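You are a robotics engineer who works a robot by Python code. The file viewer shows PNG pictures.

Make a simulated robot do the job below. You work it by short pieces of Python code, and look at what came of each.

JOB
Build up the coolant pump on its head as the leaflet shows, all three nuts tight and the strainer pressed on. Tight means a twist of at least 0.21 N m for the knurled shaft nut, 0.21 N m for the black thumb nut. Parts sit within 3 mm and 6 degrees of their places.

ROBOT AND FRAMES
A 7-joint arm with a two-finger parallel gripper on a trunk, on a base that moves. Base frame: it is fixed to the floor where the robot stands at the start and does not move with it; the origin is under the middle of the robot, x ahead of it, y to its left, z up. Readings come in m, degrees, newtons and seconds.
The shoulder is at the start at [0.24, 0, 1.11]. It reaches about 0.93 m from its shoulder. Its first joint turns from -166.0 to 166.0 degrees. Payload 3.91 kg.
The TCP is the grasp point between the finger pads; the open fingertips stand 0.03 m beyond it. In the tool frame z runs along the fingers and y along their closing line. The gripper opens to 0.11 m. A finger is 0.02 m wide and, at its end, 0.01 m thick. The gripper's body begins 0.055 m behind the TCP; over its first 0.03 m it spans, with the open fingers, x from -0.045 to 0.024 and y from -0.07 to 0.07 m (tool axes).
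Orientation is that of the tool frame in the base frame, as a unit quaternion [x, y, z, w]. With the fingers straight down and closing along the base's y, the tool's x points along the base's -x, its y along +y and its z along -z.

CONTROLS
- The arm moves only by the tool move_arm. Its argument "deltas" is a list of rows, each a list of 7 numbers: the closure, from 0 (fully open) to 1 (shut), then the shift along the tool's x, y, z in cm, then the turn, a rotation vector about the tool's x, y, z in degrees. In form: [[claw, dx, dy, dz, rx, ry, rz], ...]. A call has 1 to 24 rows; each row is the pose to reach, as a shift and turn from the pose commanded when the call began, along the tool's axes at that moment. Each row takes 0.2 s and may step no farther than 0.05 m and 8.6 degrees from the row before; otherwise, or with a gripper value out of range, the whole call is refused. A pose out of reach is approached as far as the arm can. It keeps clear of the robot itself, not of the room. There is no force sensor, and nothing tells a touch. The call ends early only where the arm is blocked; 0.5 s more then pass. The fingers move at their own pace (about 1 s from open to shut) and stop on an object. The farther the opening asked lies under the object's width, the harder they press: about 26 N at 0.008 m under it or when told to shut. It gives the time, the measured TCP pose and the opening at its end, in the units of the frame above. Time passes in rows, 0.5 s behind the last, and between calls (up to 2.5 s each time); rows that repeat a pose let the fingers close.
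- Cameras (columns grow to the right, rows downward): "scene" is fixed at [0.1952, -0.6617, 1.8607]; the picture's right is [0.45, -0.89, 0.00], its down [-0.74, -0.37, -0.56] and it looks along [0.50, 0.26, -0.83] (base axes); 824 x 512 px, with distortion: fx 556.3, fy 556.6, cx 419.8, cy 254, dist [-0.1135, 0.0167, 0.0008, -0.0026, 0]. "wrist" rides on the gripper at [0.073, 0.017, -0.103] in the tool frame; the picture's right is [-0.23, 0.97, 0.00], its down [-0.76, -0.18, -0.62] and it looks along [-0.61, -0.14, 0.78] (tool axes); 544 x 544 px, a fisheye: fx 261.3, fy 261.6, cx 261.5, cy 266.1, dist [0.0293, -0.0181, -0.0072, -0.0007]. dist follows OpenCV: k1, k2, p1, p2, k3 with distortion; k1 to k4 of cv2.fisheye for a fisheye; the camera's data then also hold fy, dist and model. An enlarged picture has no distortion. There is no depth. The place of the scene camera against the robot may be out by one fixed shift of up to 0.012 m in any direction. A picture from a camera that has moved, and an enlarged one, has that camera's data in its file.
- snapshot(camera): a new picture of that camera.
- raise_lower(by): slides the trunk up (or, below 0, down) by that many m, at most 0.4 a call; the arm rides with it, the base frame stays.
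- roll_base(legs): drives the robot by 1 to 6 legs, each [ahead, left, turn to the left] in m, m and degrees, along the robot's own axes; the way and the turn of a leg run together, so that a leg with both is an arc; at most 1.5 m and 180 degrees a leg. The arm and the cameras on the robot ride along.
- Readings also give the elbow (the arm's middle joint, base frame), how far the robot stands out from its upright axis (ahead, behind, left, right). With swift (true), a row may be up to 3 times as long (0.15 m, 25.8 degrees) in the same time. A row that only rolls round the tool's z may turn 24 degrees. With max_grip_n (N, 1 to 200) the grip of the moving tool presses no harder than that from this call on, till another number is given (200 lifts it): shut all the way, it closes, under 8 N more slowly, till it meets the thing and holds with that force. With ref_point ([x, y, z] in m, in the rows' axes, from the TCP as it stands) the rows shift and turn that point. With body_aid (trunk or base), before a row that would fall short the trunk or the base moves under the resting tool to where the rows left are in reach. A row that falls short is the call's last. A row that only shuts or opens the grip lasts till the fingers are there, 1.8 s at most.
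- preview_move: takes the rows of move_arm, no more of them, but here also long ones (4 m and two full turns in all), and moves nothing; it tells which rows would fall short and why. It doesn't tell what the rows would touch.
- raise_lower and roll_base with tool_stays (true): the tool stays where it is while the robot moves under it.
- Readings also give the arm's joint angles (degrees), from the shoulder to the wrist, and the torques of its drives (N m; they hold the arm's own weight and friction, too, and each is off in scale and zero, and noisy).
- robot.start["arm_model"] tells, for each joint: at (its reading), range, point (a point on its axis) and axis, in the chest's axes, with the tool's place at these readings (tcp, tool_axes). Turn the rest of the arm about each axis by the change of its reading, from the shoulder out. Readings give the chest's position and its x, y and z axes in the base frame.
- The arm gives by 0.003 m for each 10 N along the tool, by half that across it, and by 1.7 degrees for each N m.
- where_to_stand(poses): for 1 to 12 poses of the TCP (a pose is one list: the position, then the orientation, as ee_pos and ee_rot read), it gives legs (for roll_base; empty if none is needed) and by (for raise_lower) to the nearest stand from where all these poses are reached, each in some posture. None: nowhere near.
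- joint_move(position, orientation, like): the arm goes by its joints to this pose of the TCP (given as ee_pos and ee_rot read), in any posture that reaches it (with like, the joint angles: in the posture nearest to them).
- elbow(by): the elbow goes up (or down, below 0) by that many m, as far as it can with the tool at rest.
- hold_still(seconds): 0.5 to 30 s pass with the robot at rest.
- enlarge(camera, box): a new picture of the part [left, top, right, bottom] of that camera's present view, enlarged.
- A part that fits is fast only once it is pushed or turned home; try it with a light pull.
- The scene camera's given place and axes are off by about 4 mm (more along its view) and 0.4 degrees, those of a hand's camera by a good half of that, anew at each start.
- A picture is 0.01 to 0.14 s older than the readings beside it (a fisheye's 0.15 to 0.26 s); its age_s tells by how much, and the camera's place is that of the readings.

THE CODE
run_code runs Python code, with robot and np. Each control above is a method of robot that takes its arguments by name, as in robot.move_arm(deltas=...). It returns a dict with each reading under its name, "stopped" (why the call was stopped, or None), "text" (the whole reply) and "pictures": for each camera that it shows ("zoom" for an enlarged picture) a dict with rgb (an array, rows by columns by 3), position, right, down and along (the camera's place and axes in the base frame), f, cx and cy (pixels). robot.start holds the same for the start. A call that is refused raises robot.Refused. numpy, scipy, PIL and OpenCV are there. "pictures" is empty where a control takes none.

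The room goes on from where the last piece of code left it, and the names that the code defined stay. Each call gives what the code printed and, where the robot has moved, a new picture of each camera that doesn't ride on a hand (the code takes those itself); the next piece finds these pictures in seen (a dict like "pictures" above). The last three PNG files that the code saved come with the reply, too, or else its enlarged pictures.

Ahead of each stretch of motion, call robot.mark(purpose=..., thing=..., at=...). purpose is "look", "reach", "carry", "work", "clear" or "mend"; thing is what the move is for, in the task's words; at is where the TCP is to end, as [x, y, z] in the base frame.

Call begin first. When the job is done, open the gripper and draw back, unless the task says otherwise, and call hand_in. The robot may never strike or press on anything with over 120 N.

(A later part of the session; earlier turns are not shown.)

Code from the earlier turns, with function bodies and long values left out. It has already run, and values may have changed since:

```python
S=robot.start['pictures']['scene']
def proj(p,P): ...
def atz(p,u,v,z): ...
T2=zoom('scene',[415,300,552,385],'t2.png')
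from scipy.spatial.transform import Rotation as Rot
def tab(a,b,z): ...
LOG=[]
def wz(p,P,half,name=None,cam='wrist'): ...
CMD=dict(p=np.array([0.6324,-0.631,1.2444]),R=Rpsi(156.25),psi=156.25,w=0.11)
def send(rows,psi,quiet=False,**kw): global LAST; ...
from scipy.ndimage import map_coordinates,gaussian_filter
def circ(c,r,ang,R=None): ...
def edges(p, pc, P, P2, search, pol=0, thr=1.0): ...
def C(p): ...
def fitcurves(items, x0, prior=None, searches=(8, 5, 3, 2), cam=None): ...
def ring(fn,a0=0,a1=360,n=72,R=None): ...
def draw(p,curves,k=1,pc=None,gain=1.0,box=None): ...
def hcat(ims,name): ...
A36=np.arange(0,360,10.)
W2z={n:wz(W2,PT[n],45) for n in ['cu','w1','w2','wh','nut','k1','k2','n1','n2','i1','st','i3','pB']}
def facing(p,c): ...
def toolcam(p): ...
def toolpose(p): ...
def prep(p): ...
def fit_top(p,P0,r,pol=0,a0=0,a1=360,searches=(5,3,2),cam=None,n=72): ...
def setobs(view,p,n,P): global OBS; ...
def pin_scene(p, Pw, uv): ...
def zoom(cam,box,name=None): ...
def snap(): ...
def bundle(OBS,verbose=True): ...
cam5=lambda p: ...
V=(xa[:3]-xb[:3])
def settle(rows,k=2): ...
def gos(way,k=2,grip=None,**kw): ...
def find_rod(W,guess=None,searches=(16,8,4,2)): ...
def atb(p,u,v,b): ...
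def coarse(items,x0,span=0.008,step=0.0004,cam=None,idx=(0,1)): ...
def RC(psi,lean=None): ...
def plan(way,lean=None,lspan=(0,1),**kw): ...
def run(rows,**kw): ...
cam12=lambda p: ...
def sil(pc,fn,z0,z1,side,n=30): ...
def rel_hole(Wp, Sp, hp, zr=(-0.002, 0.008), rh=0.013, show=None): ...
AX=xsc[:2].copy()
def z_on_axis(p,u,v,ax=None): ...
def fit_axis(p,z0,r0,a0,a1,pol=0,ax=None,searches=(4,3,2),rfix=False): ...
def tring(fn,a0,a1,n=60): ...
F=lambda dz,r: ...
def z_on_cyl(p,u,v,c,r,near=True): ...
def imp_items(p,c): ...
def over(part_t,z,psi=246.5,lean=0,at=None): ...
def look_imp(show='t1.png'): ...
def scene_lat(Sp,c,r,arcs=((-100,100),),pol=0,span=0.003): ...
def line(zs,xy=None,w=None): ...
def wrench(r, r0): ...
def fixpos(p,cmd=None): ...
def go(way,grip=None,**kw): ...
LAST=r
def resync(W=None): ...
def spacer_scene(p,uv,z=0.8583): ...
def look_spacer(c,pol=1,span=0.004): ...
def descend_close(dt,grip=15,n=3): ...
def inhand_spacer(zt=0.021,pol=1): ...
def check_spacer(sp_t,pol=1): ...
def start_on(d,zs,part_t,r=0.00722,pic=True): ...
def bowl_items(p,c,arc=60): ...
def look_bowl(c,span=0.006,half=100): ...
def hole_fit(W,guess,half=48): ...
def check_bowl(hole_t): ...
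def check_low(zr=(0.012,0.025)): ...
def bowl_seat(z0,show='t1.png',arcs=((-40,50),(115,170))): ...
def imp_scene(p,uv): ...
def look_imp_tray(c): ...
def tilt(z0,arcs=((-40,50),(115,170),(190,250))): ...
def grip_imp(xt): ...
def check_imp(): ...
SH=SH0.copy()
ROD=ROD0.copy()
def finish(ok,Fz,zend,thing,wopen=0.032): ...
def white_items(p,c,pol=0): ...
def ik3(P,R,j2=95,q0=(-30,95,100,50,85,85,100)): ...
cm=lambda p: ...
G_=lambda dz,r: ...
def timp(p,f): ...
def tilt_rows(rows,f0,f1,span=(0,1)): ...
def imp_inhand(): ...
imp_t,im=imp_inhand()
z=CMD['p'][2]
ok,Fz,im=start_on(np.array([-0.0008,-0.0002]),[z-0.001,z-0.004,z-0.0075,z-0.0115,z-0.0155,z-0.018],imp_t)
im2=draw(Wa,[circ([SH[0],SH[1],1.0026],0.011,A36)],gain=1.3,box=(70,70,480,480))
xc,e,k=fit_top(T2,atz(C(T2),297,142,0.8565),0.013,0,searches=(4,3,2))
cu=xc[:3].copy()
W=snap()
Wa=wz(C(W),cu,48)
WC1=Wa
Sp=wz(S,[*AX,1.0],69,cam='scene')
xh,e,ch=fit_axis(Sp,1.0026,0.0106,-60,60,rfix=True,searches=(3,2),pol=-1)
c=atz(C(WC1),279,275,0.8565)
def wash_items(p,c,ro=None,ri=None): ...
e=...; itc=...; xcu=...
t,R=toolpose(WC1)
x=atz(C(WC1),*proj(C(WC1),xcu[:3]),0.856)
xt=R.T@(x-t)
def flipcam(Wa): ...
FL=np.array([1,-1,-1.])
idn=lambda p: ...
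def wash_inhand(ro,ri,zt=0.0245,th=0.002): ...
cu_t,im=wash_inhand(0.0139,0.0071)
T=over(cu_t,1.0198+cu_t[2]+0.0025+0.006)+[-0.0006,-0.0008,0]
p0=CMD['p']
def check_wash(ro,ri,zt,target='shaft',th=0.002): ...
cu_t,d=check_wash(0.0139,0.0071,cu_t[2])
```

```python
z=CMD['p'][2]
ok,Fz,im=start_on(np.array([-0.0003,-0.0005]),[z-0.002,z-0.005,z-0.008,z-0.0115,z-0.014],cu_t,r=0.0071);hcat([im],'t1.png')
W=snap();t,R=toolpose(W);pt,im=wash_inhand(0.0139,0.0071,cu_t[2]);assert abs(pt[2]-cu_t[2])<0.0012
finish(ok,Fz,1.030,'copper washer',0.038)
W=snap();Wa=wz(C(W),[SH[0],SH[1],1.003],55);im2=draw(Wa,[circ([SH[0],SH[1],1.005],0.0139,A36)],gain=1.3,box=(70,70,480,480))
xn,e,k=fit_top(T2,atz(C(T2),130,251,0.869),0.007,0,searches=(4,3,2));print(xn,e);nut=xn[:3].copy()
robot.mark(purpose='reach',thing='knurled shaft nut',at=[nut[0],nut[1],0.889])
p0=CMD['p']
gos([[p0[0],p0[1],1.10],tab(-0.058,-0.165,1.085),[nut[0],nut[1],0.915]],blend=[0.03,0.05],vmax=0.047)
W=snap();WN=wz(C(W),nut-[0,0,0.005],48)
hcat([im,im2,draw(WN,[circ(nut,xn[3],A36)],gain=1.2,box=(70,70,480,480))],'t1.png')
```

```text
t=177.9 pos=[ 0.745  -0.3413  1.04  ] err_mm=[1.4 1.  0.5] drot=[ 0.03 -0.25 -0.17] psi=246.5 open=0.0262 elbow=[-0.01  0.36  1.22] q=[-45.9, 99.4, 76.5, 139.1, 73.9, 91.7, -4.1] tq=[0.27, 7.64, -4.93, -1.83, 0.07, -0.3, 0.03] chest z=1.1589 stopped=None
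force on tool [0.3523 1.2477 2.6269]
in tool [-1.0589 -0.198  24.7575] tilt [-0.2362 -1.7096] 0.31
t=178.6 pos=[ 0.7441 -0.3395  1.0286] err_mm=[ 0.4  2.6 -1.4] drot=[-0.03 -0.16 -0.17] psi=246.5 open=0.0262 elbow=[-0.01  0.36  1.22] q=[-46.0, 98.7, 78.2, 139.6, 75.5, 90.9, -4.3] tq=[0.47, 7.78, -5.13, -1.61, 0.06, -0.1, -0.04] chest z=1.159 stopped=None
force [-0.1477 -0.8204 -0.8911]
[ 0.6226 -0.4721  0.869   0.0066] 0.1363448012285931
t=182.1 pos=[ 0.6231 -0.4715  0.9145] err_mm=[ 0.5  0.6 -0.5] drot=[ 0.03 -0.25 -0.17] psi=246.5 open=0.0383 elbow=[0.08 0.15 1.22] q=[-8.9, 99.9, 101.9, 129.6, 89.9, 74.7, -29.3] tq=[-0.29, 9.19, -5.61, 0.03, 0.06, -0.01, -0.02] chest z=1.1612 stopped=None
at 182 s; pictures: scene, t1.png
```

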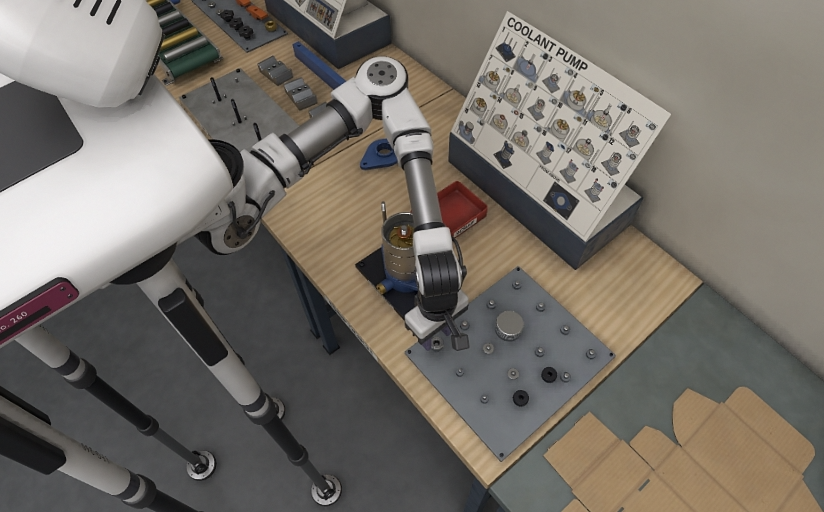

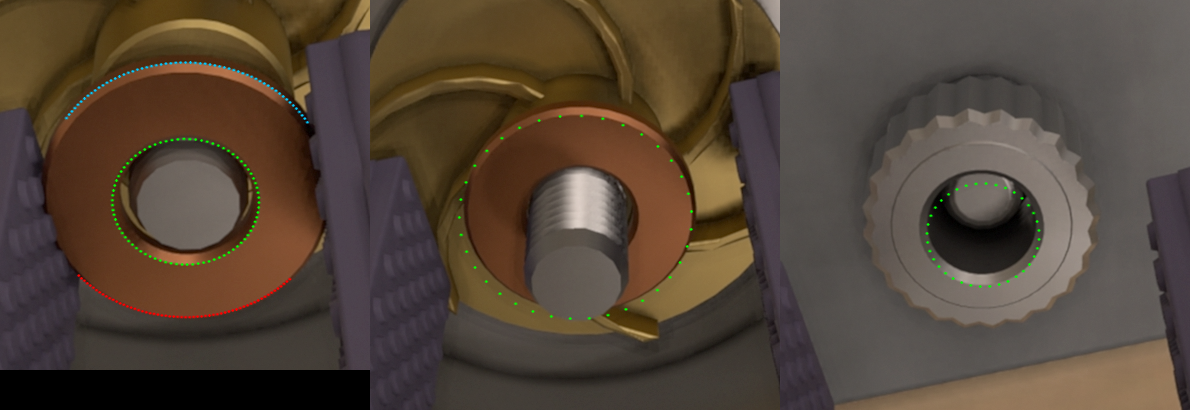

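```python
c=atz(C(WN),272,298,0.868);fa=facing(WN,c)
it=[(WN,ring(lambda x:(x[:3],x[3])),0),(WN,ring(lambda x:(x[:3],x[4])),0)]
x,e,k=fitcurves(it,[*c,0.007,0.0105],searches=(3,2),prior=[1,1,1e-6,1,1]);print(x*1000,e)
xs_,e,k=fitcurves([(T2,ring(lambda x:(x[:3],x[3])),0),(T2,ring(lambda x:(x[:3],x[4])),0)],[*atz(C(T2),130,251,0.868),0.007,0.0105],searches=(2,1.5),prior=[1,1,1e-6,1,1]);print(xs_*1000,e)
print('top knurl z',z_on_cyl(WN,272,190,x,0.013),'bottom z',z_on_cyl(WN,272,145,x,0.0132))
hcat([draw(WN,[i[1](x)[0] for i in it]+[circ(x[:3]-[0,0,0.001],0.0132,A36),circ(x[:3]-[0,0,0.0115],0.0132,A36)],2,gain=1.2,box=(130,120,420,420))],'t1.png')
xN=x.copy()
```

```text
[ 622.4521 -472.6218  868.        7.3563   10.447 ] 0.18887741438746364
[ 623.714  -471.61    868.        7.2787   10.0884] 0.12830256644489396
top knurl z 0.8675382901990643 bottom z 0.8541382151335419
at 182 s; pictures: t1.png
```

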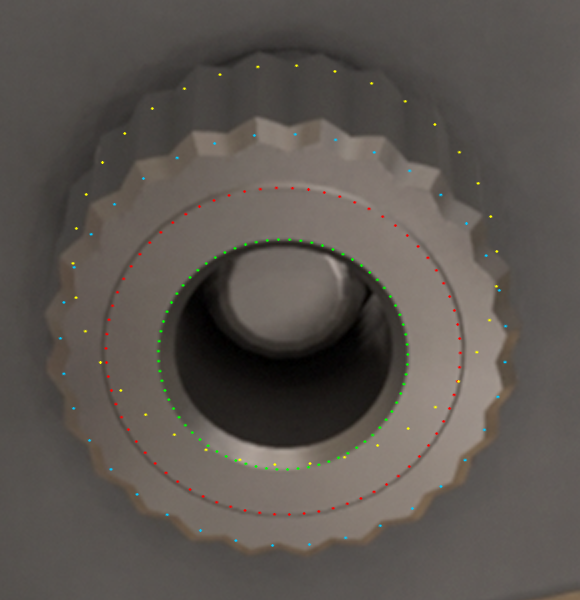

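```python
t,R=toolpose(WN);xt=R.T@(xN[:3]-t);print(xt)
NR1,NR2=0.00735,0.01045
def nut_tool(zt,r1=None,r2=None,span=0.004,zs=0.0004,half=45,pol=0):
    r1=r1 or NR1;r2=r2 or NR2
    W=snap();q,f=flipcam(wz(toolcam(W),[0,0,zt],half))
    it=[(q,ring(lambda x:(x[:3],r1)),pol),(q,ring(lambda x:(x[:3],r2),f-60,f+60,40),0),(q,ring(lambda x:(x[:3],r2),f+120,f+240,40),0)]
    x0=coarse(it,[0,0,-zt],span,0.0002,cam=idn);x,e,k=fitcurves(it,x0,searches=(3,2),cam=idn,prior=[1,1,zs])
    print('nut in tool',FL*x*1000,round(e,2),k);return FL*x,draw(q,[i[1](x)[0] for i in it],pc=q,gain=1.5,box=(70,70,480,480))
dv=RC(246.5)@[xt[0]*0.5,xt[1],xt[2]-0.020]
gos([CMD['p']+[dv[0],dv[1],dv[2]*0.55],CMD['p']+dv],n=3,blend=0.004,k=1)
nt,im=nut_tool(0.020)
T=CMD['p']+RC(246.5)@[nt[0],nt[1]*0.7,0]
run([(T,RC(246.5),CMD['w'],246.5,0),(T,RC(246.5),0.0,246.5,0)],max_grip_n=20)
nut_t,im2=nut_tool(nt[2])
T=over(nut_t,1.0198+nut_t[2]+0.014+0.004)+[-0.0006,-0.0008,0]
robot.mark(purpose='carry',thing='knurled shaft nut',at=[T[0],T[1],1.051])
p0=CMD['p']
gos([[p0[0],p0[1],1.09],[T[0],T[1],1.09],T],blend=[0.05,0.02],vmax=0.045)
nut_t,im3=nut_tool(nut_t[2]);W=snap();t,R=toolpose(W);x=t+R@nut_t
xr,e,k,pr=find_rod(W);sx=xr[:3]+V;d=(sx-x)[:2];print('rod',(xr[:3]-ROD)*1000,round(xr[3]*1000,2),round(e,2),'shaft-part by rod',d*1000)
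Sp=wz(S,x,69,cam='scene');cs=np.r_[AX-d,x[2]+0.0012];u,v=proj(C(Sp),cs)
hcat([im2,im3,draw(Sp,[circ(cs,NR1,A36),circ(cs,NR2,A36),circ(cs-[0,0,0.013],0.0136,A36)],3,gain=1.3,box=[int(q) for q in (u-60,v-50,u+60,v+86)])],'t1.png')
```

```text
[0.0006 0.0002 0.0466]
t=183.3 pos=[ 0.6216 -0.473   0.8882] err_mm=[-0.7 -0.7 -0.2] drot=[-0.03 -0.16 -0.17] psi=246.5 open=0.0383 elbow=[0.08 0.14 1.2 ] q=[-7.8, 98.0, 105.5, 128.7, 93.6, 73.1, -30.0] tq=[0.3, 8.96, -5.49, 0.58, 0.08, -0.15, -0.05] chest z=1.1612 stopped=None
nut in tool [-0.9709 -0.0124 19.9822] 0.23 148
t=184.4 pos=[ 0.6229 -0.4727  0.8878] err_mm=[ 0.2 -1.2 -0.6] drot=[-0.03 -0.16 -0.17] psi=246.5 open=0.0273 elbow=[0.08 0.15 1.2 ] q=[-8.0, 98.0, 105.6, 128.8, 93.7, 73.0, -29.9] tq=[0.56, 8.97, -5.47, 0.25, -0.01, -0.01, 0.02] chest z=1.1612 stopped=None
nut in tool [-0.0328 -0.2505 19.8154] 0.21 150
t=187.3 pos=[ 0.7442 -0.3413  1.0565] err_mm=[-0.2 -0.7 -1.1] drot=[ 0.03 -0.25 -0.17] psi=246.5 open=0.0273 elbow=[-0.01  0.36  1.23] q=[-46.0, 100.4, 73.9, 138.3, 71.3, 92.8, -3.9] tq=[-0.29, 7.67, -5.04, -2.2, 0.02, -0.12, 0.0] chest z=1.1579 stopped=None
nut in tool [-0.0059 -0.2278 19.7975] 0.22 149
rod [-0.31   -0.5592  0.    ] 2.94 0.13 shaft-part by rod [0.3998 0.6505]
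at 187 s; pictures: scene, t1.png
```

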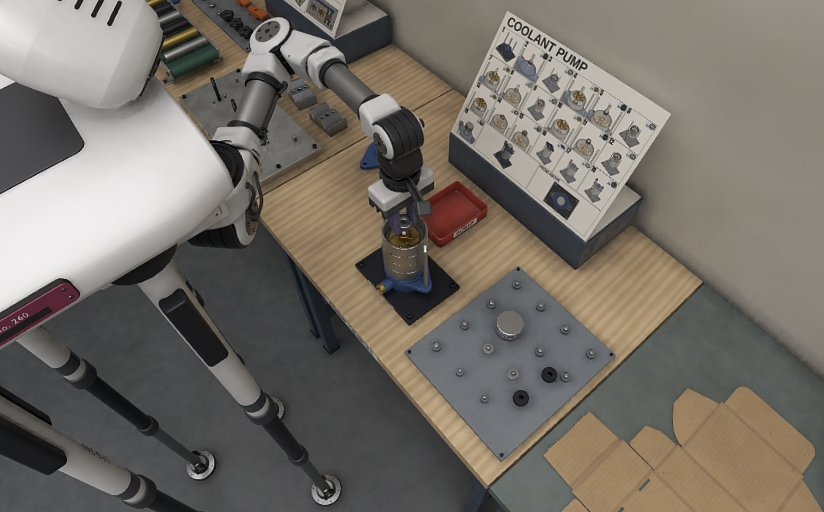

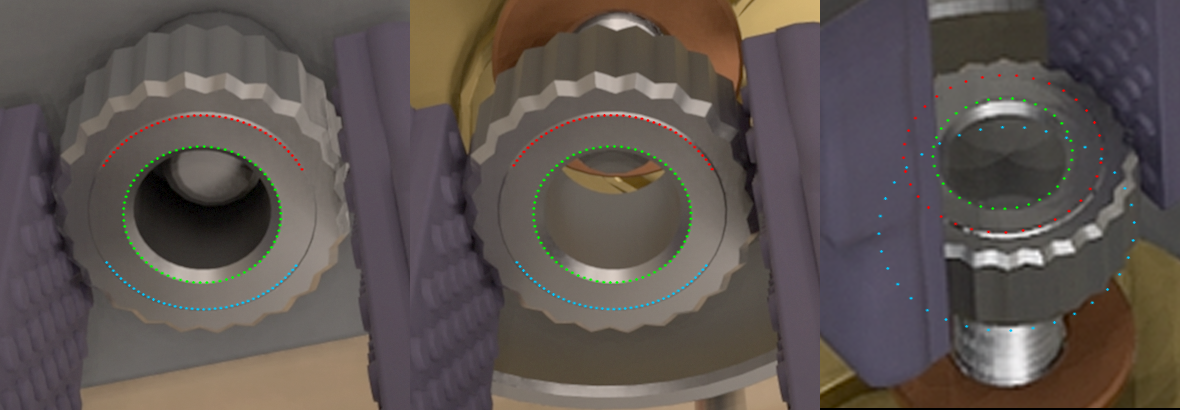

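```python
robot.mark(purpose='work',thing='knurled shaft nut',at=[SH[0],SH[1],1.038])
r0=LAST;xy=CMD['p'][:2]+[0.0003,0.0005];z=CMD['p'][2]
run(line([z-0.002,z-0.005,z-0.0075,z-0.009,z-0.009],xy));print(wrench(LAST,r0))
def nut_z(ax,z0,r1=None,show=True,arc=(-175,175)):
    # height of a nut's top from the scene camera, on a known axis
    r1=r1 or NR1
    Sp=wz(S,[*ax,z0],69,cam='scene');fs=facing(Sp,np.r_[ax,z0]);it=[(Sp,ring(lambda x:(x[:3],r1),fs+arc[0],fs+arc[1]),0)]
    return Sp,it
nt,im=nut_tool(nut_t[2])
Sp=wz(S,[*AX,1.03],69,cam='scene');u,v=proj(C(Sp),np.r_[AX,1.03]);BOX=[int(q) for q in (u-60,v-50,u+60,v+86)]
def ladder(ax,r,zs,f): return [circ([*ax,z],r,np.arange(f-30,f+31,10.)) for z in zs]
fs=facing(Sp,np.r_[AX,1.03])
imA=draw(Sp,ladder(AX,0.0138,[1.02,1.025,1.03,1.035],fs),3,gain=1.3,box=BOX)
hcat([im,imA],'t1.png')
```

```text
t=188.4 pos=[ 0.7453 -0.3408  1.0481] err_mm=[ 0.6 -0.7 -0.5] drot=[ 0.03 -0.25 -0.17] psi=246.5 open=0.0273 elbow=[-0.01  0.36  1.23] q=[-46.1, 99.8, 75.2, 138.7, 72.6, 92.3, -3.8] tq=[0.98, 8.27, -5.09, -2.73, 0.16, -0.37, -0.01] chest z=1.158 stopped=None
[ 0.0353  1.6509 -0.2433]
nut in tool [ 0.0646 -0.212  19.6864] 0.2 150
at 188 s; pictures: scene, t1.png
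```

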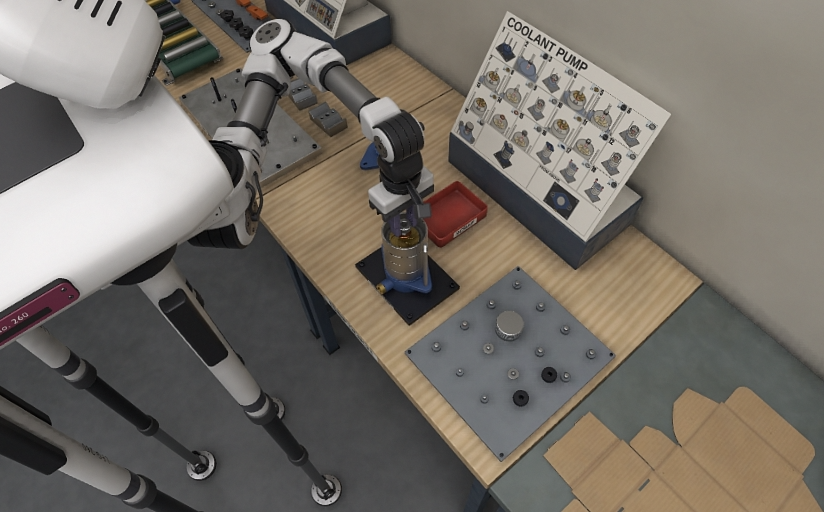

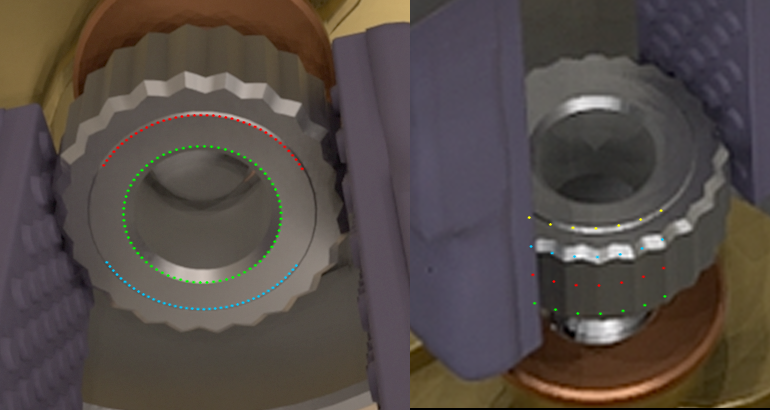

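```python
def roll_rows(psi1,w=None,step=23.5,p=None,ease=True):
    psi0=CMD['psi'];D=psi1-psi0;p=CMD['p'] if p is None else p
    n=int(np.ceil(abs(D)/step+(1 if ease else 0)));wts=np.ones(n)
    if ease and n>2: wts[0]=wts[-1]=0.5
    ps=psi0+D*np.cumsum(wts)/wts.sum()
    return [(p,RC(a),CMD['w'] if w is None else w,a,0.0) for a in ps]
def rows_to_deltas(rows):
    D=[];prev=0.0
    for p,R,w in rows:
        d=CMD['R'].T@(p-CMD['p'])*100; rv=Rot.from_matrix(CMD['R'].T@R).as_rotvec(degrees=True)
        D.append([float(np.clip(1-w/0.11,0,1))]+[float(x) for x in d]+[float(x) for x in rv])
    return D
r0=LAST;z=CMD['p'][2]
rows=line([z-0.0015,z-0.003]);pp=rows[-1][0]
run(rows);print(wrench(LAST,r0))
def scene_nut(ax,zc,zs,r=0.0138):
    Sp=wz(S,[*ax,zc],69,cam='scene');u,v=proj(C(Sp),np.r_[ax,zc]);fs=facing(Sp,np.r_[ax,zc])
    return draw(Sp,ladder(ax,r,zs,fs),3,gain=1.4,box=[int(q) for q in (u-60,v-50,u+60,v+76)])
imB=scene_nut(AX,1.03,[1.02,1.025,1.03,1.035])
run(roll_rows(246.5-160));print(wrench(LAST,r0))
imC=scene_nut(AX,1.03,[1.02,1.025,1.03,1.035]);nt,im=nut_tool(nut_t[2])
hcat([imB,imC,im],'t1.png')
```

```text
t=189.0 pos=[ 0.7452 -0.3389  1.0464] err_mm=[0.5 1.2 0.8] drot=[-0.03 -0.16 -0.17] psi=246.5 open=0.0273 elbow=[-0.01  0.36  1.23] q=[-46.2, 99.7, 75.6, 138.9, 73.0, 92.1, -3.8] tq=[0.27, 7.23, -5.04, -2.11, 0.11, -0.23, -0.05] chest z=1.158 stopped=None
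[ 0.0688 -0.8472  1.0245]
t=191.0 pos=[ 0.7448 -0.3408  1.0465] err_mm=[ 0.1 -0.7  0.9] drot=[-0.49  0.01 -0.15] psi=86.5 open=0.0273 elbow=[0.   0.36 1.18] q=[-44.3, 91.6, 73.4, 139.1, 76.5, 99.2, 154.2] tq=[-1.63, 8.59, -4.1, -0.96, -0.7, 1.94, 0.05] chest z=1.1623 stopped=None
[ -1.505  -11.9107  -0.4241]
nut in tool [ 0.5125 -0.1012 18.8906] 0.22 147
at 191 s; pictures: scene, t1.png
```

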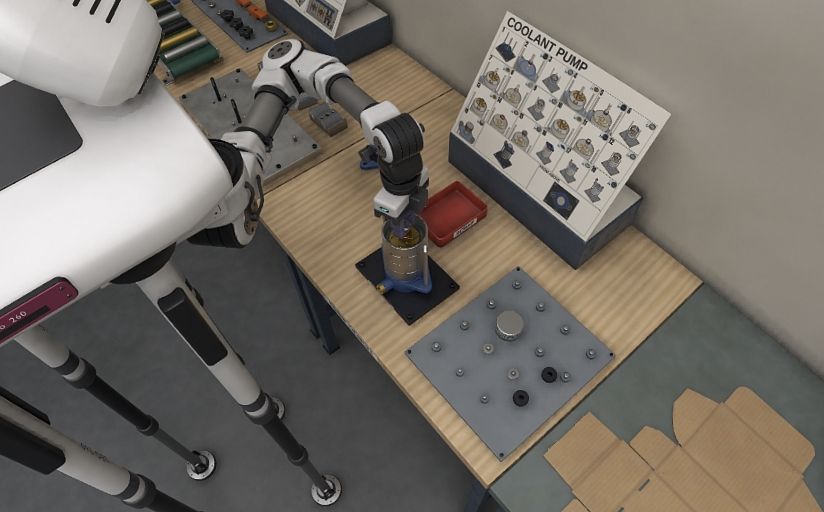

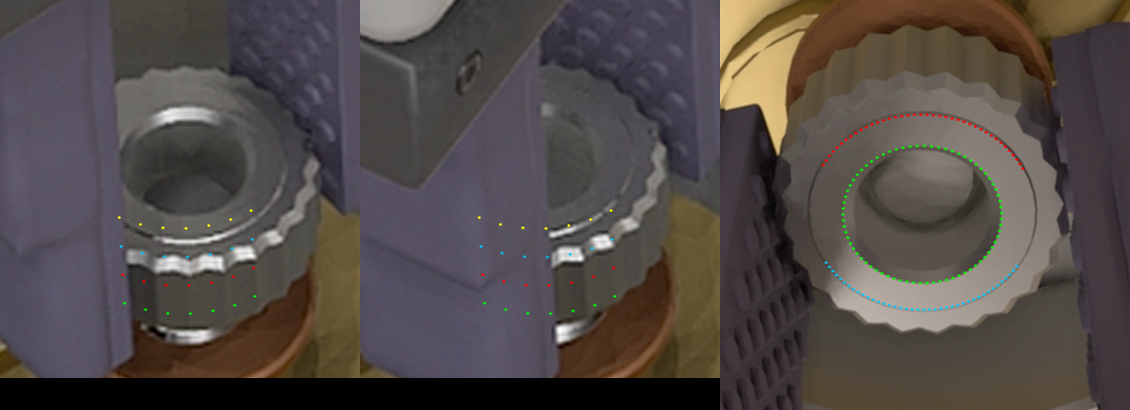

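```python
def shaft_in_nut(nt,dz0,rtop=0.00495,show=True):
    W=snap();q,f=flipcam(wz(toolcam(W),[0,0,nt[2]+0.002],45));c=FL*nt
    it=[(q,ring(lambda x:([c[0],c[1],c[2]-x[0]],rtop),f+130,f+230,40),0)]
    out=[]
    for d0 in np.arange(dz0-0.003,dz0+0.0031,0.001):
        x,e,k=fitcurves(it,[d0],searches=(3,2),cam=idn);out.append((round(x[0]*1000,2),round(e,2),int(k)))
    print(out)
    return draw(q,[circ([c[0],c[1],c[2]-z],rtop,np.arange(f+150,f+211,10.)) for z in (0.004,0.006,0.008,0.010,0.012)],2,pc=q,gain=1.5,box=(170,150,380,370))
im=shaft_in_nut(nt,0.008)
Sp=wz(S,[*AX,1.03],69,cam='scene');u,v=proj(C(Sp),np.r_[AX,1.03])
hcat([im,draw(Sp,[circ([*AX,1.029],0.01045,A36),circ([*AX,1.029],0.00735,A36),circ([*AX,1.005],0.0138,A36)],5,gain=1.4,box=[int(q) for q in (u-30,v-40,u+60,v+90)])],'t1.png')
```

```text
[(np.float64(4.43), 0.31, 30), (np.float64(5.74), 1.03, 30), (np.float64(7.15), 0.3, 40), (np.float64(8.02), 0.59, 12), (np.float64(9.21), 0.33, 6), (np.float64(10.38), 0.51, 12), (np.float64(11.43), 0.5, 18)]
at 191 s; pictures: t1.png
```

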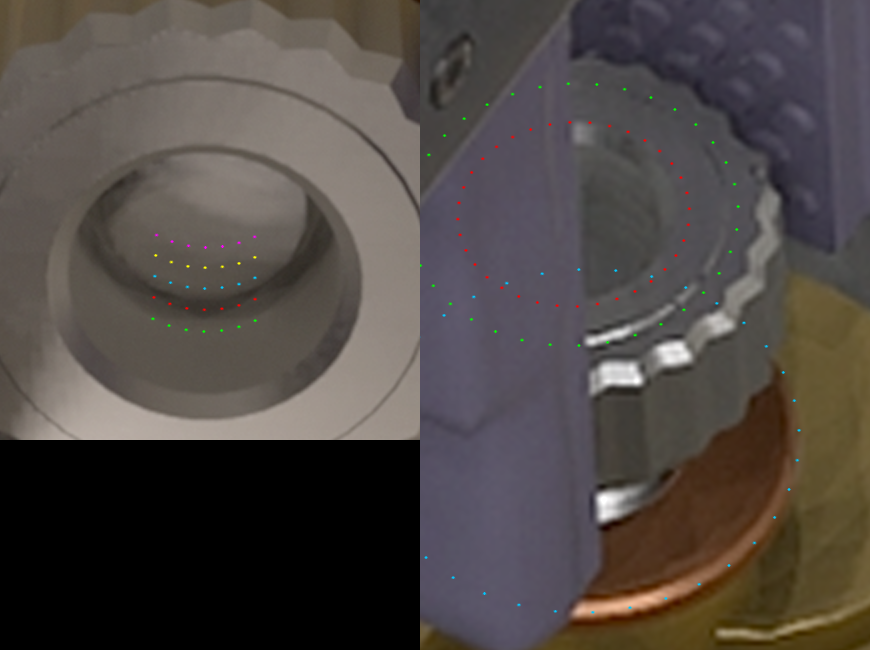

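```python
send([(CMD['p'],CMD['R'],0.037)],CMD['psi'],quiet=True)
run(settle(roll_rows(400),1))
def nut_scene(ax,z0,r1=None,r2=None,show=True,ro=0.0138):
    r1=r1 or NR1;r2=r2 or NR2
    Sp=wz(S,[*ax,z0],69,cam='scene');fs=facing(Sp,np.r_[ax,z0]);u,v=proj(C(Sp),np.r_[ax,z0])
    it=[(Sp,ring(lambda x:([ax[0],ax[1],x[0]],r1)),0),(Sp,ring(lambda x:([ax[0],ax[1],x[0]],r2)),0)]
    best=None
    for zz in np.arange(z0-0.005,z0+0.0051,0.0005):
        E=[edges(Sp,C(Sp),*i[1]([zz]),1.0,0,2.0)[2].sum() for i in it];sc=sum(E)
        if best is None or sc>best[0]: best=(sc,zz)
    x,e,k=fitcurves(it,[best[1]],searches=(1.5,1.2));print('nut top z',round(x[0]*1000,2),round(e,2),best[0])
    return x[0],draw(Sp,[i[1](x)[0][::2] for i in it],3,gain=1.5,box=[int(q) for q in (u-60,v-50,u+60,v+86)])
zN,imS=nut_scene(AX,1.028);nt,im=nut_tool(0.019,zs=0.002)
hcat([im,imS,shaft_in_nut(nt,0.008)],'t1.png')
```

```text
t=195.5 pos=[ 0.7453 -0.3396  1.0436] err_mm=[ 0.6  0.5 -2. ] drot=[-0.11 -0.04  0.13] psi=400.0 open=0.0373 elbow=[-0.03  0.36  1.29] q=[-48.8, 110.1, 79.5, 139.1, 69.1, 81.4, -154.0] tq=[-0.57, 7.09, -4.67, -3.01, -0.09, 0.12, 0.04] chest z=1.1609 stopped=None
nut top z 1025.97 0.49 85
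nut in tool [-1.5572  0.4361 20.338 ] 0.38 152
[(np.float64(5.08), 0.56, 31), (np.float64(6.18), 1.44, 26), (np.float64(6.77), 0.74, 31), (np.float64(8.42), 0.61, 10), (np.float64(9.05), 0.47, 13), (np.float64(9.91), 0.91, 15), (np.float64(10.92), 0.2, 10)]
at 196 s; pictures: scene, t1.png
```

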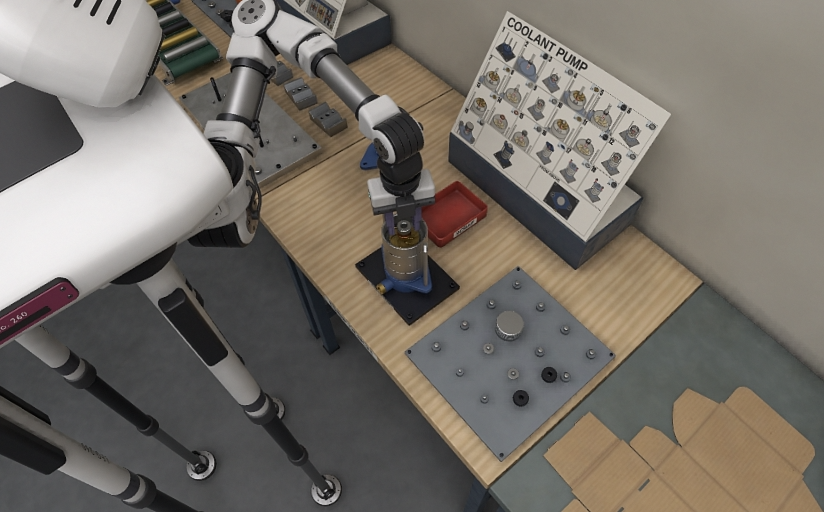

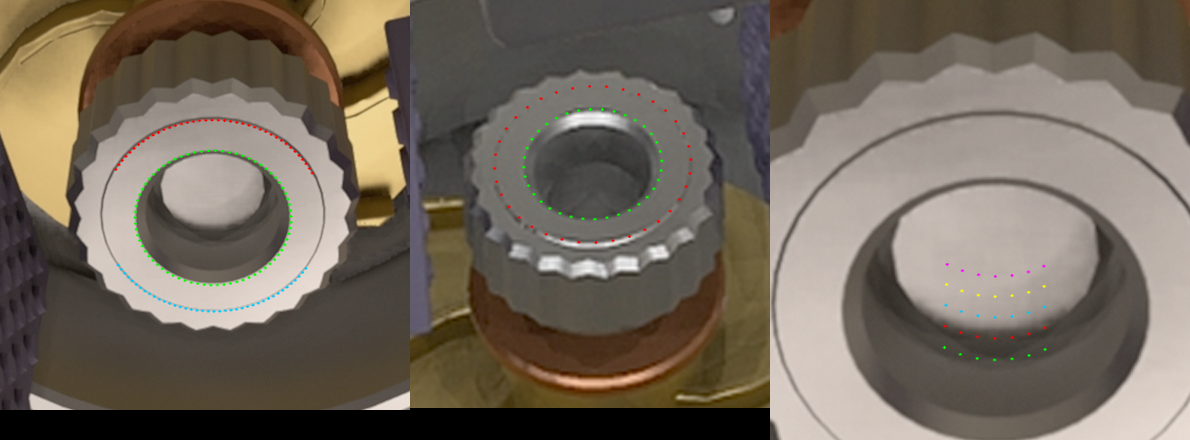

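```python
def stroke(psi1,dz=0.0,dxy=(0,0),step=23.5,**kw):
    rows=roll_rows(psi1,step=step);p0=CMD['p'].copy();psi0=CMD['psi']
    rows=[(p0+np.array([dxy[0],dxy[1],dz])*((r[3]-psi0)/(psi1-psi0)),)+r[1:] for r in rows]
    try: return run(rows,**kw)
    except robot.Refused as e:
        print('refused:',e);return run(rows,swift=True,**kw)
T=CMD['p']+RC(400)@[nt[0],nt[1],0.0012]
run([(T,RC(400),CMD['w'],400,0),(T,RC(400),0.0,400,0)],max_grip_n=20);r0=LAST
nt,im=nut_tool(0.019,zs=0.002)
stroke(90,dz=-0.005);print(wrench(LAST,r0))
nt2,im2=nut_tool(0.019,zs=0.002)
hcat([im2,shaft_in_nut(nt2,0.005),scene_nut(AX,1.025,[1.015,1.02,1.025,1.03])],'t1.png')
```

```text
t=196.8 pos=[ 0.7447 -0.3414  1.0442] err_mm=[ 0.9  0.1 -0.2] drot=[-0.11 -0.04  0.09] psi=400.0 open=0.0266 elbow=[-0.03  0.36  1.29] q=[-48.5, 110.1, 79.7, 139.0, 69.2, 81.3, -154.1] tq=[-0.02, 7.36, -4.82, -2.29, 0.19, -0.16, -0.03] chest z=1.1609 stopped=None
nut in tool [-0.3879  0.0244 19.4449] 0.35 152
t=200.2 pos=[ 0.7429 -0.3412  1.0421] err_mm=[-0.9  0.3  2.7] drot=[-0.24 -0.24  0.16] psi=90.0 open=0.0266 elbow=[0.   0.36 1.18] q=[-44.2, 92.0, 74.0, 139.2, 76.8, 98.8, 150.5] tq=[-0.55, 7.13, -2.64, 0.26, -0.53, 0.36, 0.04] chest z=1.1611 stopped=None
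[ 2.1686 -4.2731  5.9088]
nut in tool [-0.6077  0.0216 19.5185] 0.36 145
[(np.float64(1.72), 0.32, 38), (np.float64(3.17), 0.72, 29), (np.float64(4.4), 0.21, 40), (np.float64(4.4), 0.21, 40), (np.float64(5.99), 0.94, 28), (np.float64(7.37), 0.89, 12), (np.float64(7.37), 0.53, 12)]
at 200 s; pictures: scene, t1.png
```

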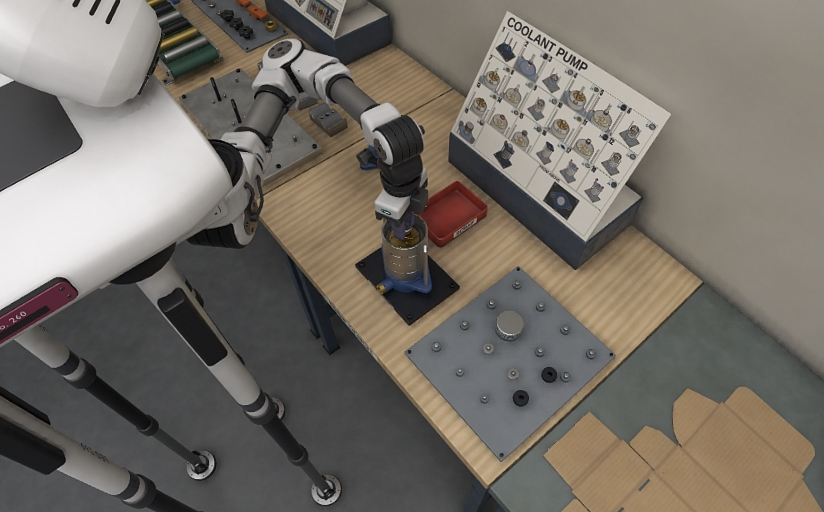

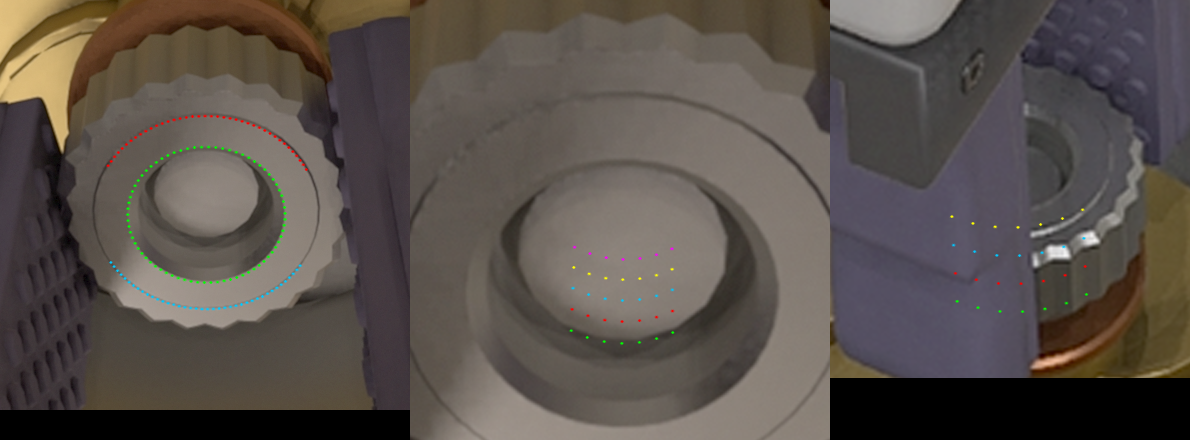

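```python
def back(psi1,dz,wopen):
    send([(CMD['p'],CMD['R'],wopen)],CMD['psi'],quiet=True)
    rows=roll_rows(psi1);p0=CMD['p'].copy();psi0=CMD['psi']
    rows=[(p0+np.array([0,0,dz])*((r[3]-psi0)/(psi1-psi0)),)+r[1:] for r in rows]
    run(settle(rows,1),quiet=True) if False else run(settle(rows,1))
back(400,0.003,0.037)
zN,imS=nut_scene(AX,1.024);nt,im=nut_tool(0.019,zs=0.002)
hcat([im,imS,shaft_in_nut(nt,0.005)],'t1.png')
```

```text
t=204.6 pos=[ 0.7445 -0.3404  1.0416] err_mm=[ 0.7  1.1 -0.8] drot=[-0.07 -0.15  0.24] psi=400.0 open=0.0369 elbow=[-0.03  0.35  1.3 ] q=[-48.6, 111.5, 80.3, 139.0, 68.8, 80.0, -154.0] tq=[0.34, 7.22, -4.67, -3.01, -0.05, 0.02, 0.05] chest z=1.1595 stopped=None
nut top z 1024.24 0.55 91
nut in tool [-0.2248 -0.0356 19.5698] 0.36 152
[(np.float64(1.71), 0.79, 39), (np.float64(2.79), 0.73, 28), (np.float64(4.35), 0.19, 40), (np.float64(4.35), 0.19, 40), (np.float64(5.63), 0.98, 23), (np.float64(7.13), 0.85, 18), (np.float64(7.33), 0.75, 13)]
at 205 s; pictures: scene, t1.png
```

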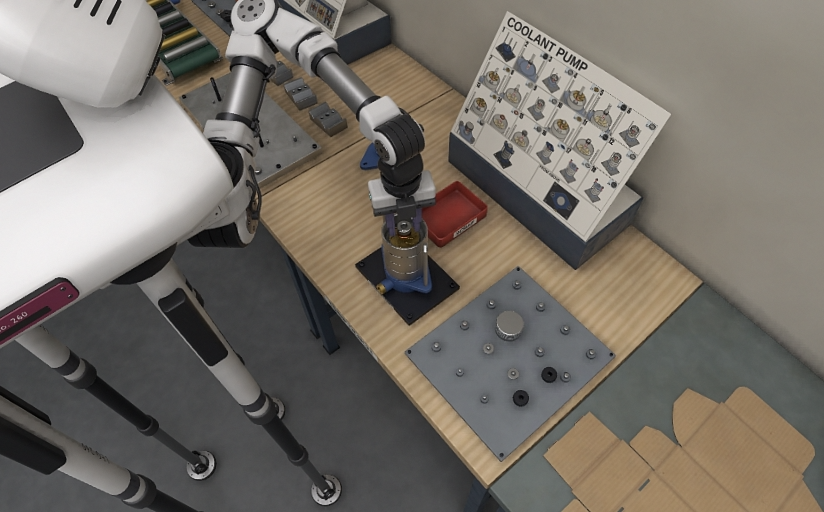

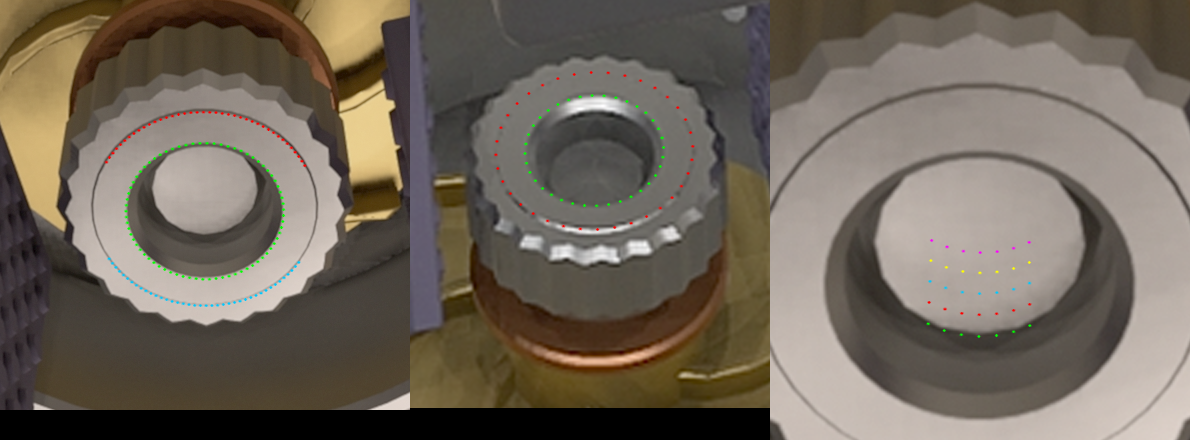

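```python
def regrip(nt,zt,grip,psi=None):
    psi=CMD['psi'];T=CMD['p']+RC(psi)@[nt[0],nt[1],nt[2]-zt]
    rows=[(T,RC(psi),0.0,psi,0)]
    if np.linalg.norm(T-CMD['p'])>0.0008: rows=[(T,RC(psi),CMD['w'],psi,0)]+rows
    else: rows=[(CMD['p'],RC(psi),0.0,psi,0)]
    r=send([x[:3] for x in rows],psi,quiet=True,max_grip_n=grip);return r
for i in range(3):
    r0=regrip(nt,0.0195,20)
    stroke(90,dz=-0.004);print('force',wrench(LAST,r0))
    if abs(LAST['joint torques'][6])>0.15: break
    back(400,0.0023,0.037)
    zN,imS=nut_scene(AX,zN-0.0017);nt,im=nut_tool(0.0195,zs=0.001)
hcat([im,imS],'t1.png')
```

```text
t=209.2 pos=[ 0.745  -0.3399  1.0405] err_mm=[1.2 1.6 2.1] drot=[-0.   -0.16  0.  ] psi=90.0 open=0.0264 elbow=[0.   0.35 1.19] q=[-44.5, 93.2, 74.7, 139.3, 76.4, 97.6, 150.7] tq=[2.58, 7.29, -4.38, -1.33, 0.02, -0.83, 0.04] chest z=1.1599 stopped=None
force [2.7983 3.9472 2.8055]
t=213.3 pos=[ 0.7445 -0.3415  1.0405] err_mm=[ 0.7 -0.  -0.2] drot=[-0.15  0.07  0.35] psi=400.0 open=0.0364 elbow=[-0.03  0.36  1.29] q=[-48.4, 110.2, 80.1, 139.1, 69.5, 80.9, -154.4] tq=[-0.28, 7.22, -4.69, -2.36, -0.08, 0.03, 0.04] chest z=1.1589 stopped=None
nut top z 1022.68 0.55 90
nut in tool [-0.6287  0.0178 19.1956] 0.3 152
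t=217.8 pos=[ 0.7448 -0.3408  1.0381] err_mm=[1.  0.7 1.4] drot=[-0.08  0.08 -0.16] psi=90.0 open=0.0267 elbow=[-0.    0.35  1.19] q=[-44.5, 93.2, 74.7, 139.0, 76.2, 97.5, 151.0] tq=[-0.04, 7.58, -4.1, -1.37, 0.24, 0.04, 0.08] chest z=1.1577 stopped=None
force [-1.2582  1.9421  3.5301]
t=222.1 pos=[ 0.7435 -0.3398  1.038 ] err_mm=[-0.3  1.7 -1. ] drot=[-0.22 -0.08  0.13] psi=400.0 open=0.0366 elbow=[-0.03  0.35  1.3 ] q=[-48.7, 112.0, 81.0, 139.4, 69.0, 79.0, -153.9] tq=[0.79, 7.12, -4.65, -2.99, 0.17, -0.04, 0.05] chest z=1.161 stopped=None
nut top z 1021.49 0.55 98
nut in tool [-0.004   0.6495 18.264 ] 0.35 152
t=226.6 pos=[ 0.7446 -0.3426  1.0366] err_mm=[ 0.4 -0.6  0.3] drot=[-0.08  0.08  0.16] psi=90.0 open=0.0273 elbow=[0.   0.35 1.18] q=[-44.1, 90.7, 75.0, 139.3, 78.0, 99.1, 150.2] tq=[0.19, 8.21, -4.97, -1.39, 0.54, 0.25, 0.17] chest z=1.1626 stopped=None
force [-1.9935 -0.1888 -0.5105]
at 227 s; pictures: scene, t1.png
```

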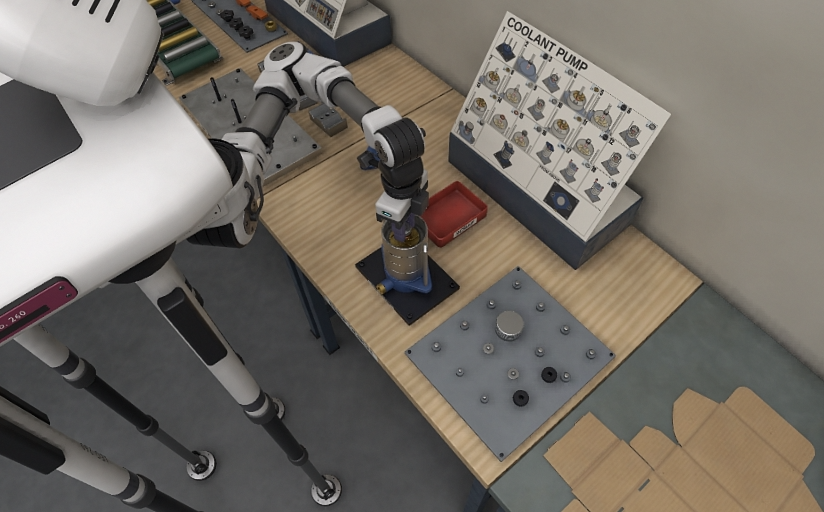

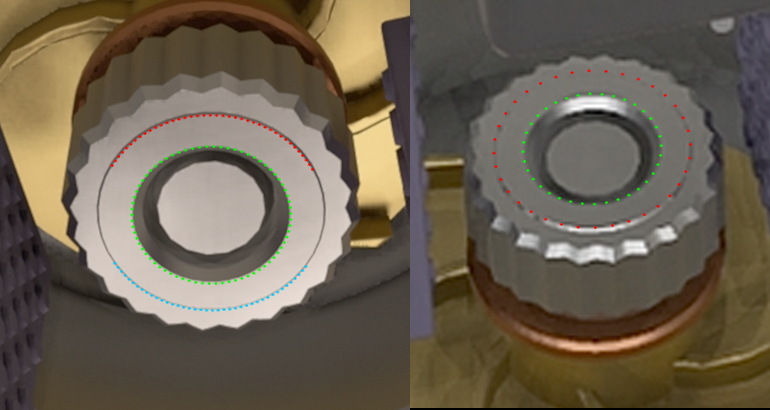

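```python
nt2,im2=nut_tool(0.0185,zs=0.002)
hcat([im2,scene_nut(AX,1.015,[1.005,1.01,1.015,1.02])],'t1.png')
T7=np.array([l[1]['joint torques'][6] for l in LOG[:-12]]);print(T7.mean(),T7.std())
```

```text
nut in tool [-1.42   -0.2706 18.3946] 0.26 149
-0.010108695652173913 0.035858858744703376
at 227 s; pictures: t1.png
```

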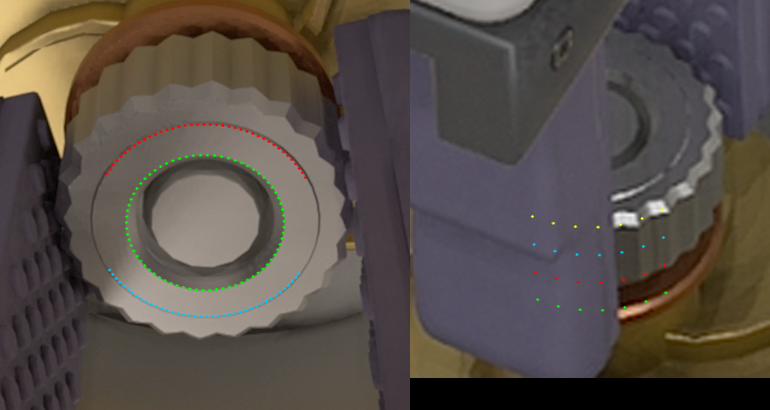

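```python
def knurl_phase(nt,r=0.0132,dz=0.0008,N=None,arc=50):
    W=snap();q,f=flipcam(wz(toolcam(W),[0,0,nt[2]],45));c=FL*nt-[0,0,dz]
    a=np.arange(f+180-arc,f+180+arc,0.25);G=prep(q);G=(G[0]+G[1]+G[2])/3
    s=np.mean([map_coordinates(G,proj(q,circ(c,rr,a)).T[::-1],order=1) for rr in (r,r+0.0002)],0);s=(s-gaussian_filter(s,40))*np.hanning(len(s))
    Ns=np.arange(16,34) if N is None else np.array([N]);A=np.array([np.sum(s*np.exp(-1j*n*np.radians(a))) for n in Ns]);i=np.abs(A).argmax()
    return Ns[i],-np.degrees(np.angle(A[i]))/Ns[i],np.abs(A[i])/len(s)
print(knurl_phase(nt2))
run([(CMD['p'],RC(p_),0.0,p_,0) for p_ in (90,87,84)],max_grip_n=200)
nt3,im3=nut_tool(0.0185,zs=0.002);print(knurl_phase(nt3))
hcat([im2,im3],'t1.png')
```

```text
(np.int64(24), np.float64(-0.859370047714871), np.float64(9.107182016598719))
t=227.5 pos=[ 0.7445 -0.3424  1.0366] err_mm=[ 0.3 -0.4  0.3] drot=[-0.08  0.09  0.49] psi=84.0 open=0.0271 elbow=[0.   0.35 1.17] q=[-44.0, 90.2, 74.8, 139.3, 78.1, 99.6, 155.9] tq=[-1.21, 8.17, -4.96, -2.06, 0.61, 0.65, 0.25] chest z=1.1626 stopped=None
nut in tool [-0.7938 -0.202  18.3894] 0.23 149
(np.int64(25), np.float64(-1.2159192487424217), np.float64(11.451215074466775))
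at 228 s; pictures: scene, t1.png
```

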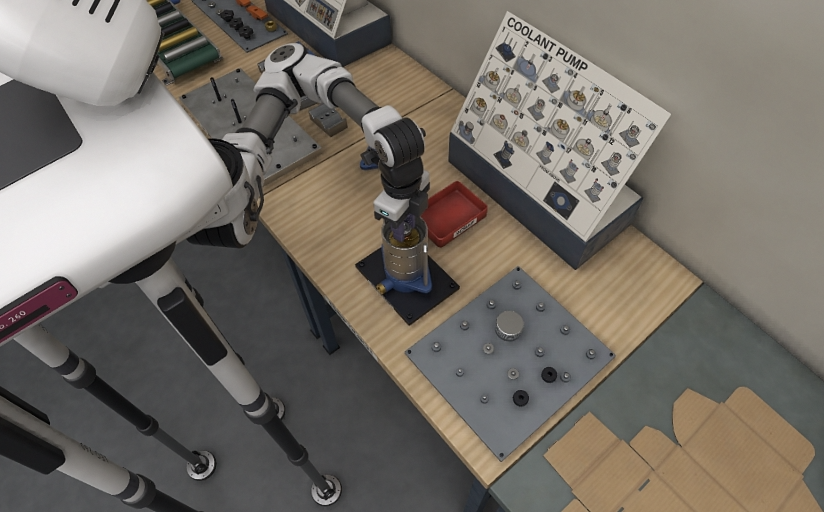

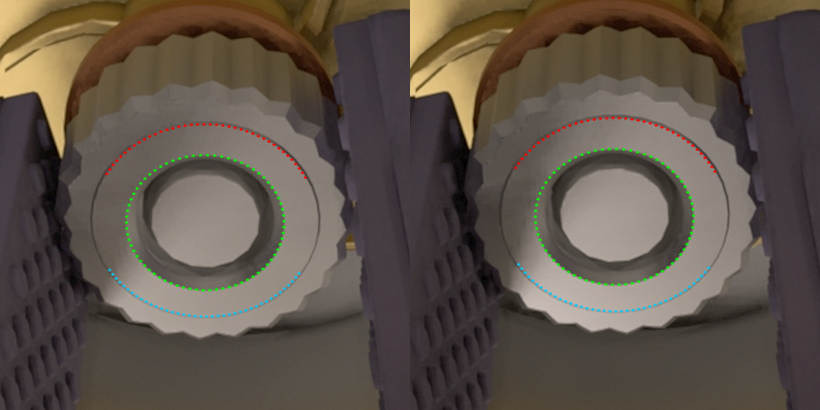

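```python
ph0=knurl_phase(nt3,N=24);print(ph0)
run([(CMD['p'],RC(p_),0.0,p_,0) for p_ in (81,78,77,77)])
nt4,im4=nut_tool(0.0185,zs=0.002);print(knurl_phase(nt4,N=24))
hcat([im3,im4],'t1.png')
```

```text
(np.int64(24), np.float64(6.868913682506556), np.float64(11.358021984246902))
t=228.4 pos=[ 0.7445 -0.3421  1.0367] err_mm=[ 0.3 -0.1  0.4] drot=[0.   0.   0.25] psi=77.0 open=0.0268 elbow=[0.   0.35 1.17] q=[-43.7, 89.6, 74.5, 139.4, 78.4, 100.3, 162.9] tq=[-0.3, 7.97, -5.15, -1.26, 0.19, 0.24, 0.14] chest z=1.1626 stopped=None
nut in tool [-1.2514 -0.1974 18.3529] 0.2 151
(np.int64(24), np.float64(0.489130184416469), np.float64(13.354650707239758))
at 228 s; pictures: scene, t1.png
```

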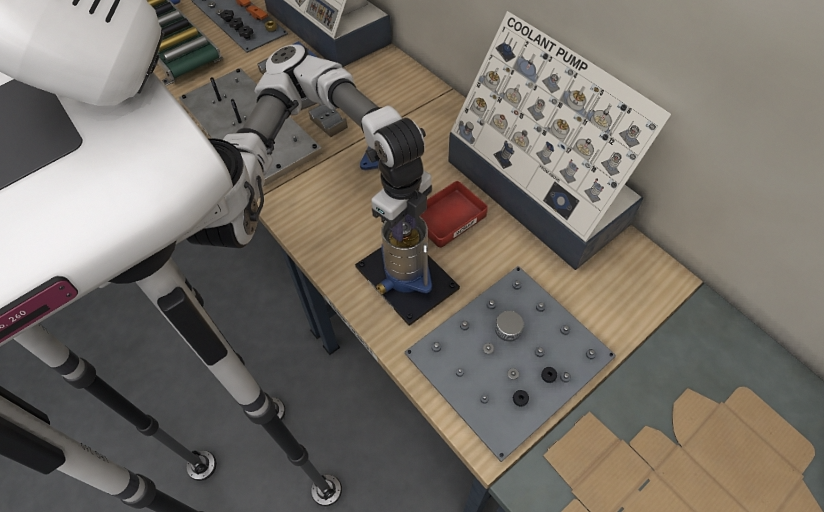

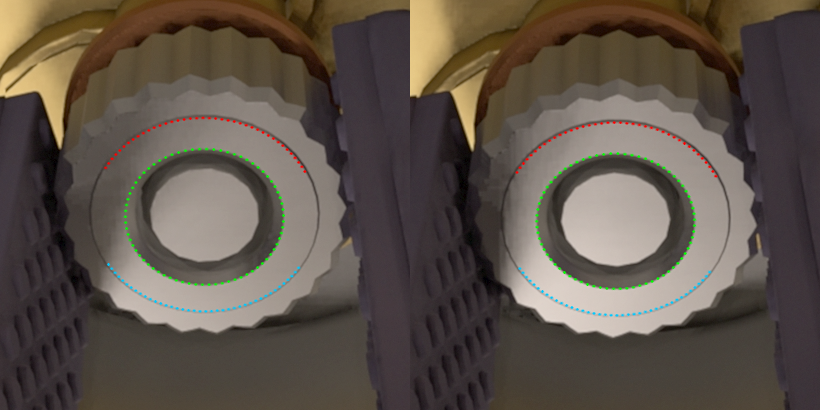

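```python
back(395,0.001,0.037)
zN,imS=nut_scene(AX,1.020);nt,im=nut_tool(0.0185,zs=0.001)
def scene_phase(ax,z,r=0.0135,N=24,arc=(-70,70)):
    Sp=wz(S,[*ax,z],69,cam='scene');fs=facing(Sp,np.r_[ax,z]);a=np.arange(fs+arc[0],fs+arc[1],0.25);G=prep(Sp);G=(G[0]+G[1]+G[2])/3
    s=map_coordinates(G,proj(C(Sp),circ([*ax,z],r,a)).T[::-1],order=1);s=(s-gaussian_filter(s,40))*np.hanning(len(s));A=np.sum(s*np.exp(-1j*N*np.radians(a)))
    return round(-np.degrees(np.angle(A))/N,2),round(abs(A)/len(s),1)
print('phase',scene_phase(AX,zN-0.0012,arc=(-50,50)),knurl_phase(nt,N=24))
hcat([im,imS],'t1.png')
```

```text
t=233.0 pos=[ 0.7442 -0.3424  1.037 ] err_mm=[ 0.  -0.4 -0.3] drot=[0.   0.   0.02] psi=395.0 open=0.0365 elbow=[-0.03  0.36  1.28] q=[-47.9, 108.4, 80.4, 139.3, 70.9, 82.1, -150.0] tq=[0.09, 7.85, -4.84, -2.09, -0.09, -0.02, -0.03] chest z=1.1603 stopped=None
nut top z 1020.76 0.48 90
nut in tool [-0.9432 -0.2659 18.7608] 0.21 152
phase (np.float64(1.13), np.float64(0.9)) (np.int64(24), np.float64(-1.1465773749854793), np.float64(12.696366098412332))
at 233 s; pictures: scene, t1.png
```

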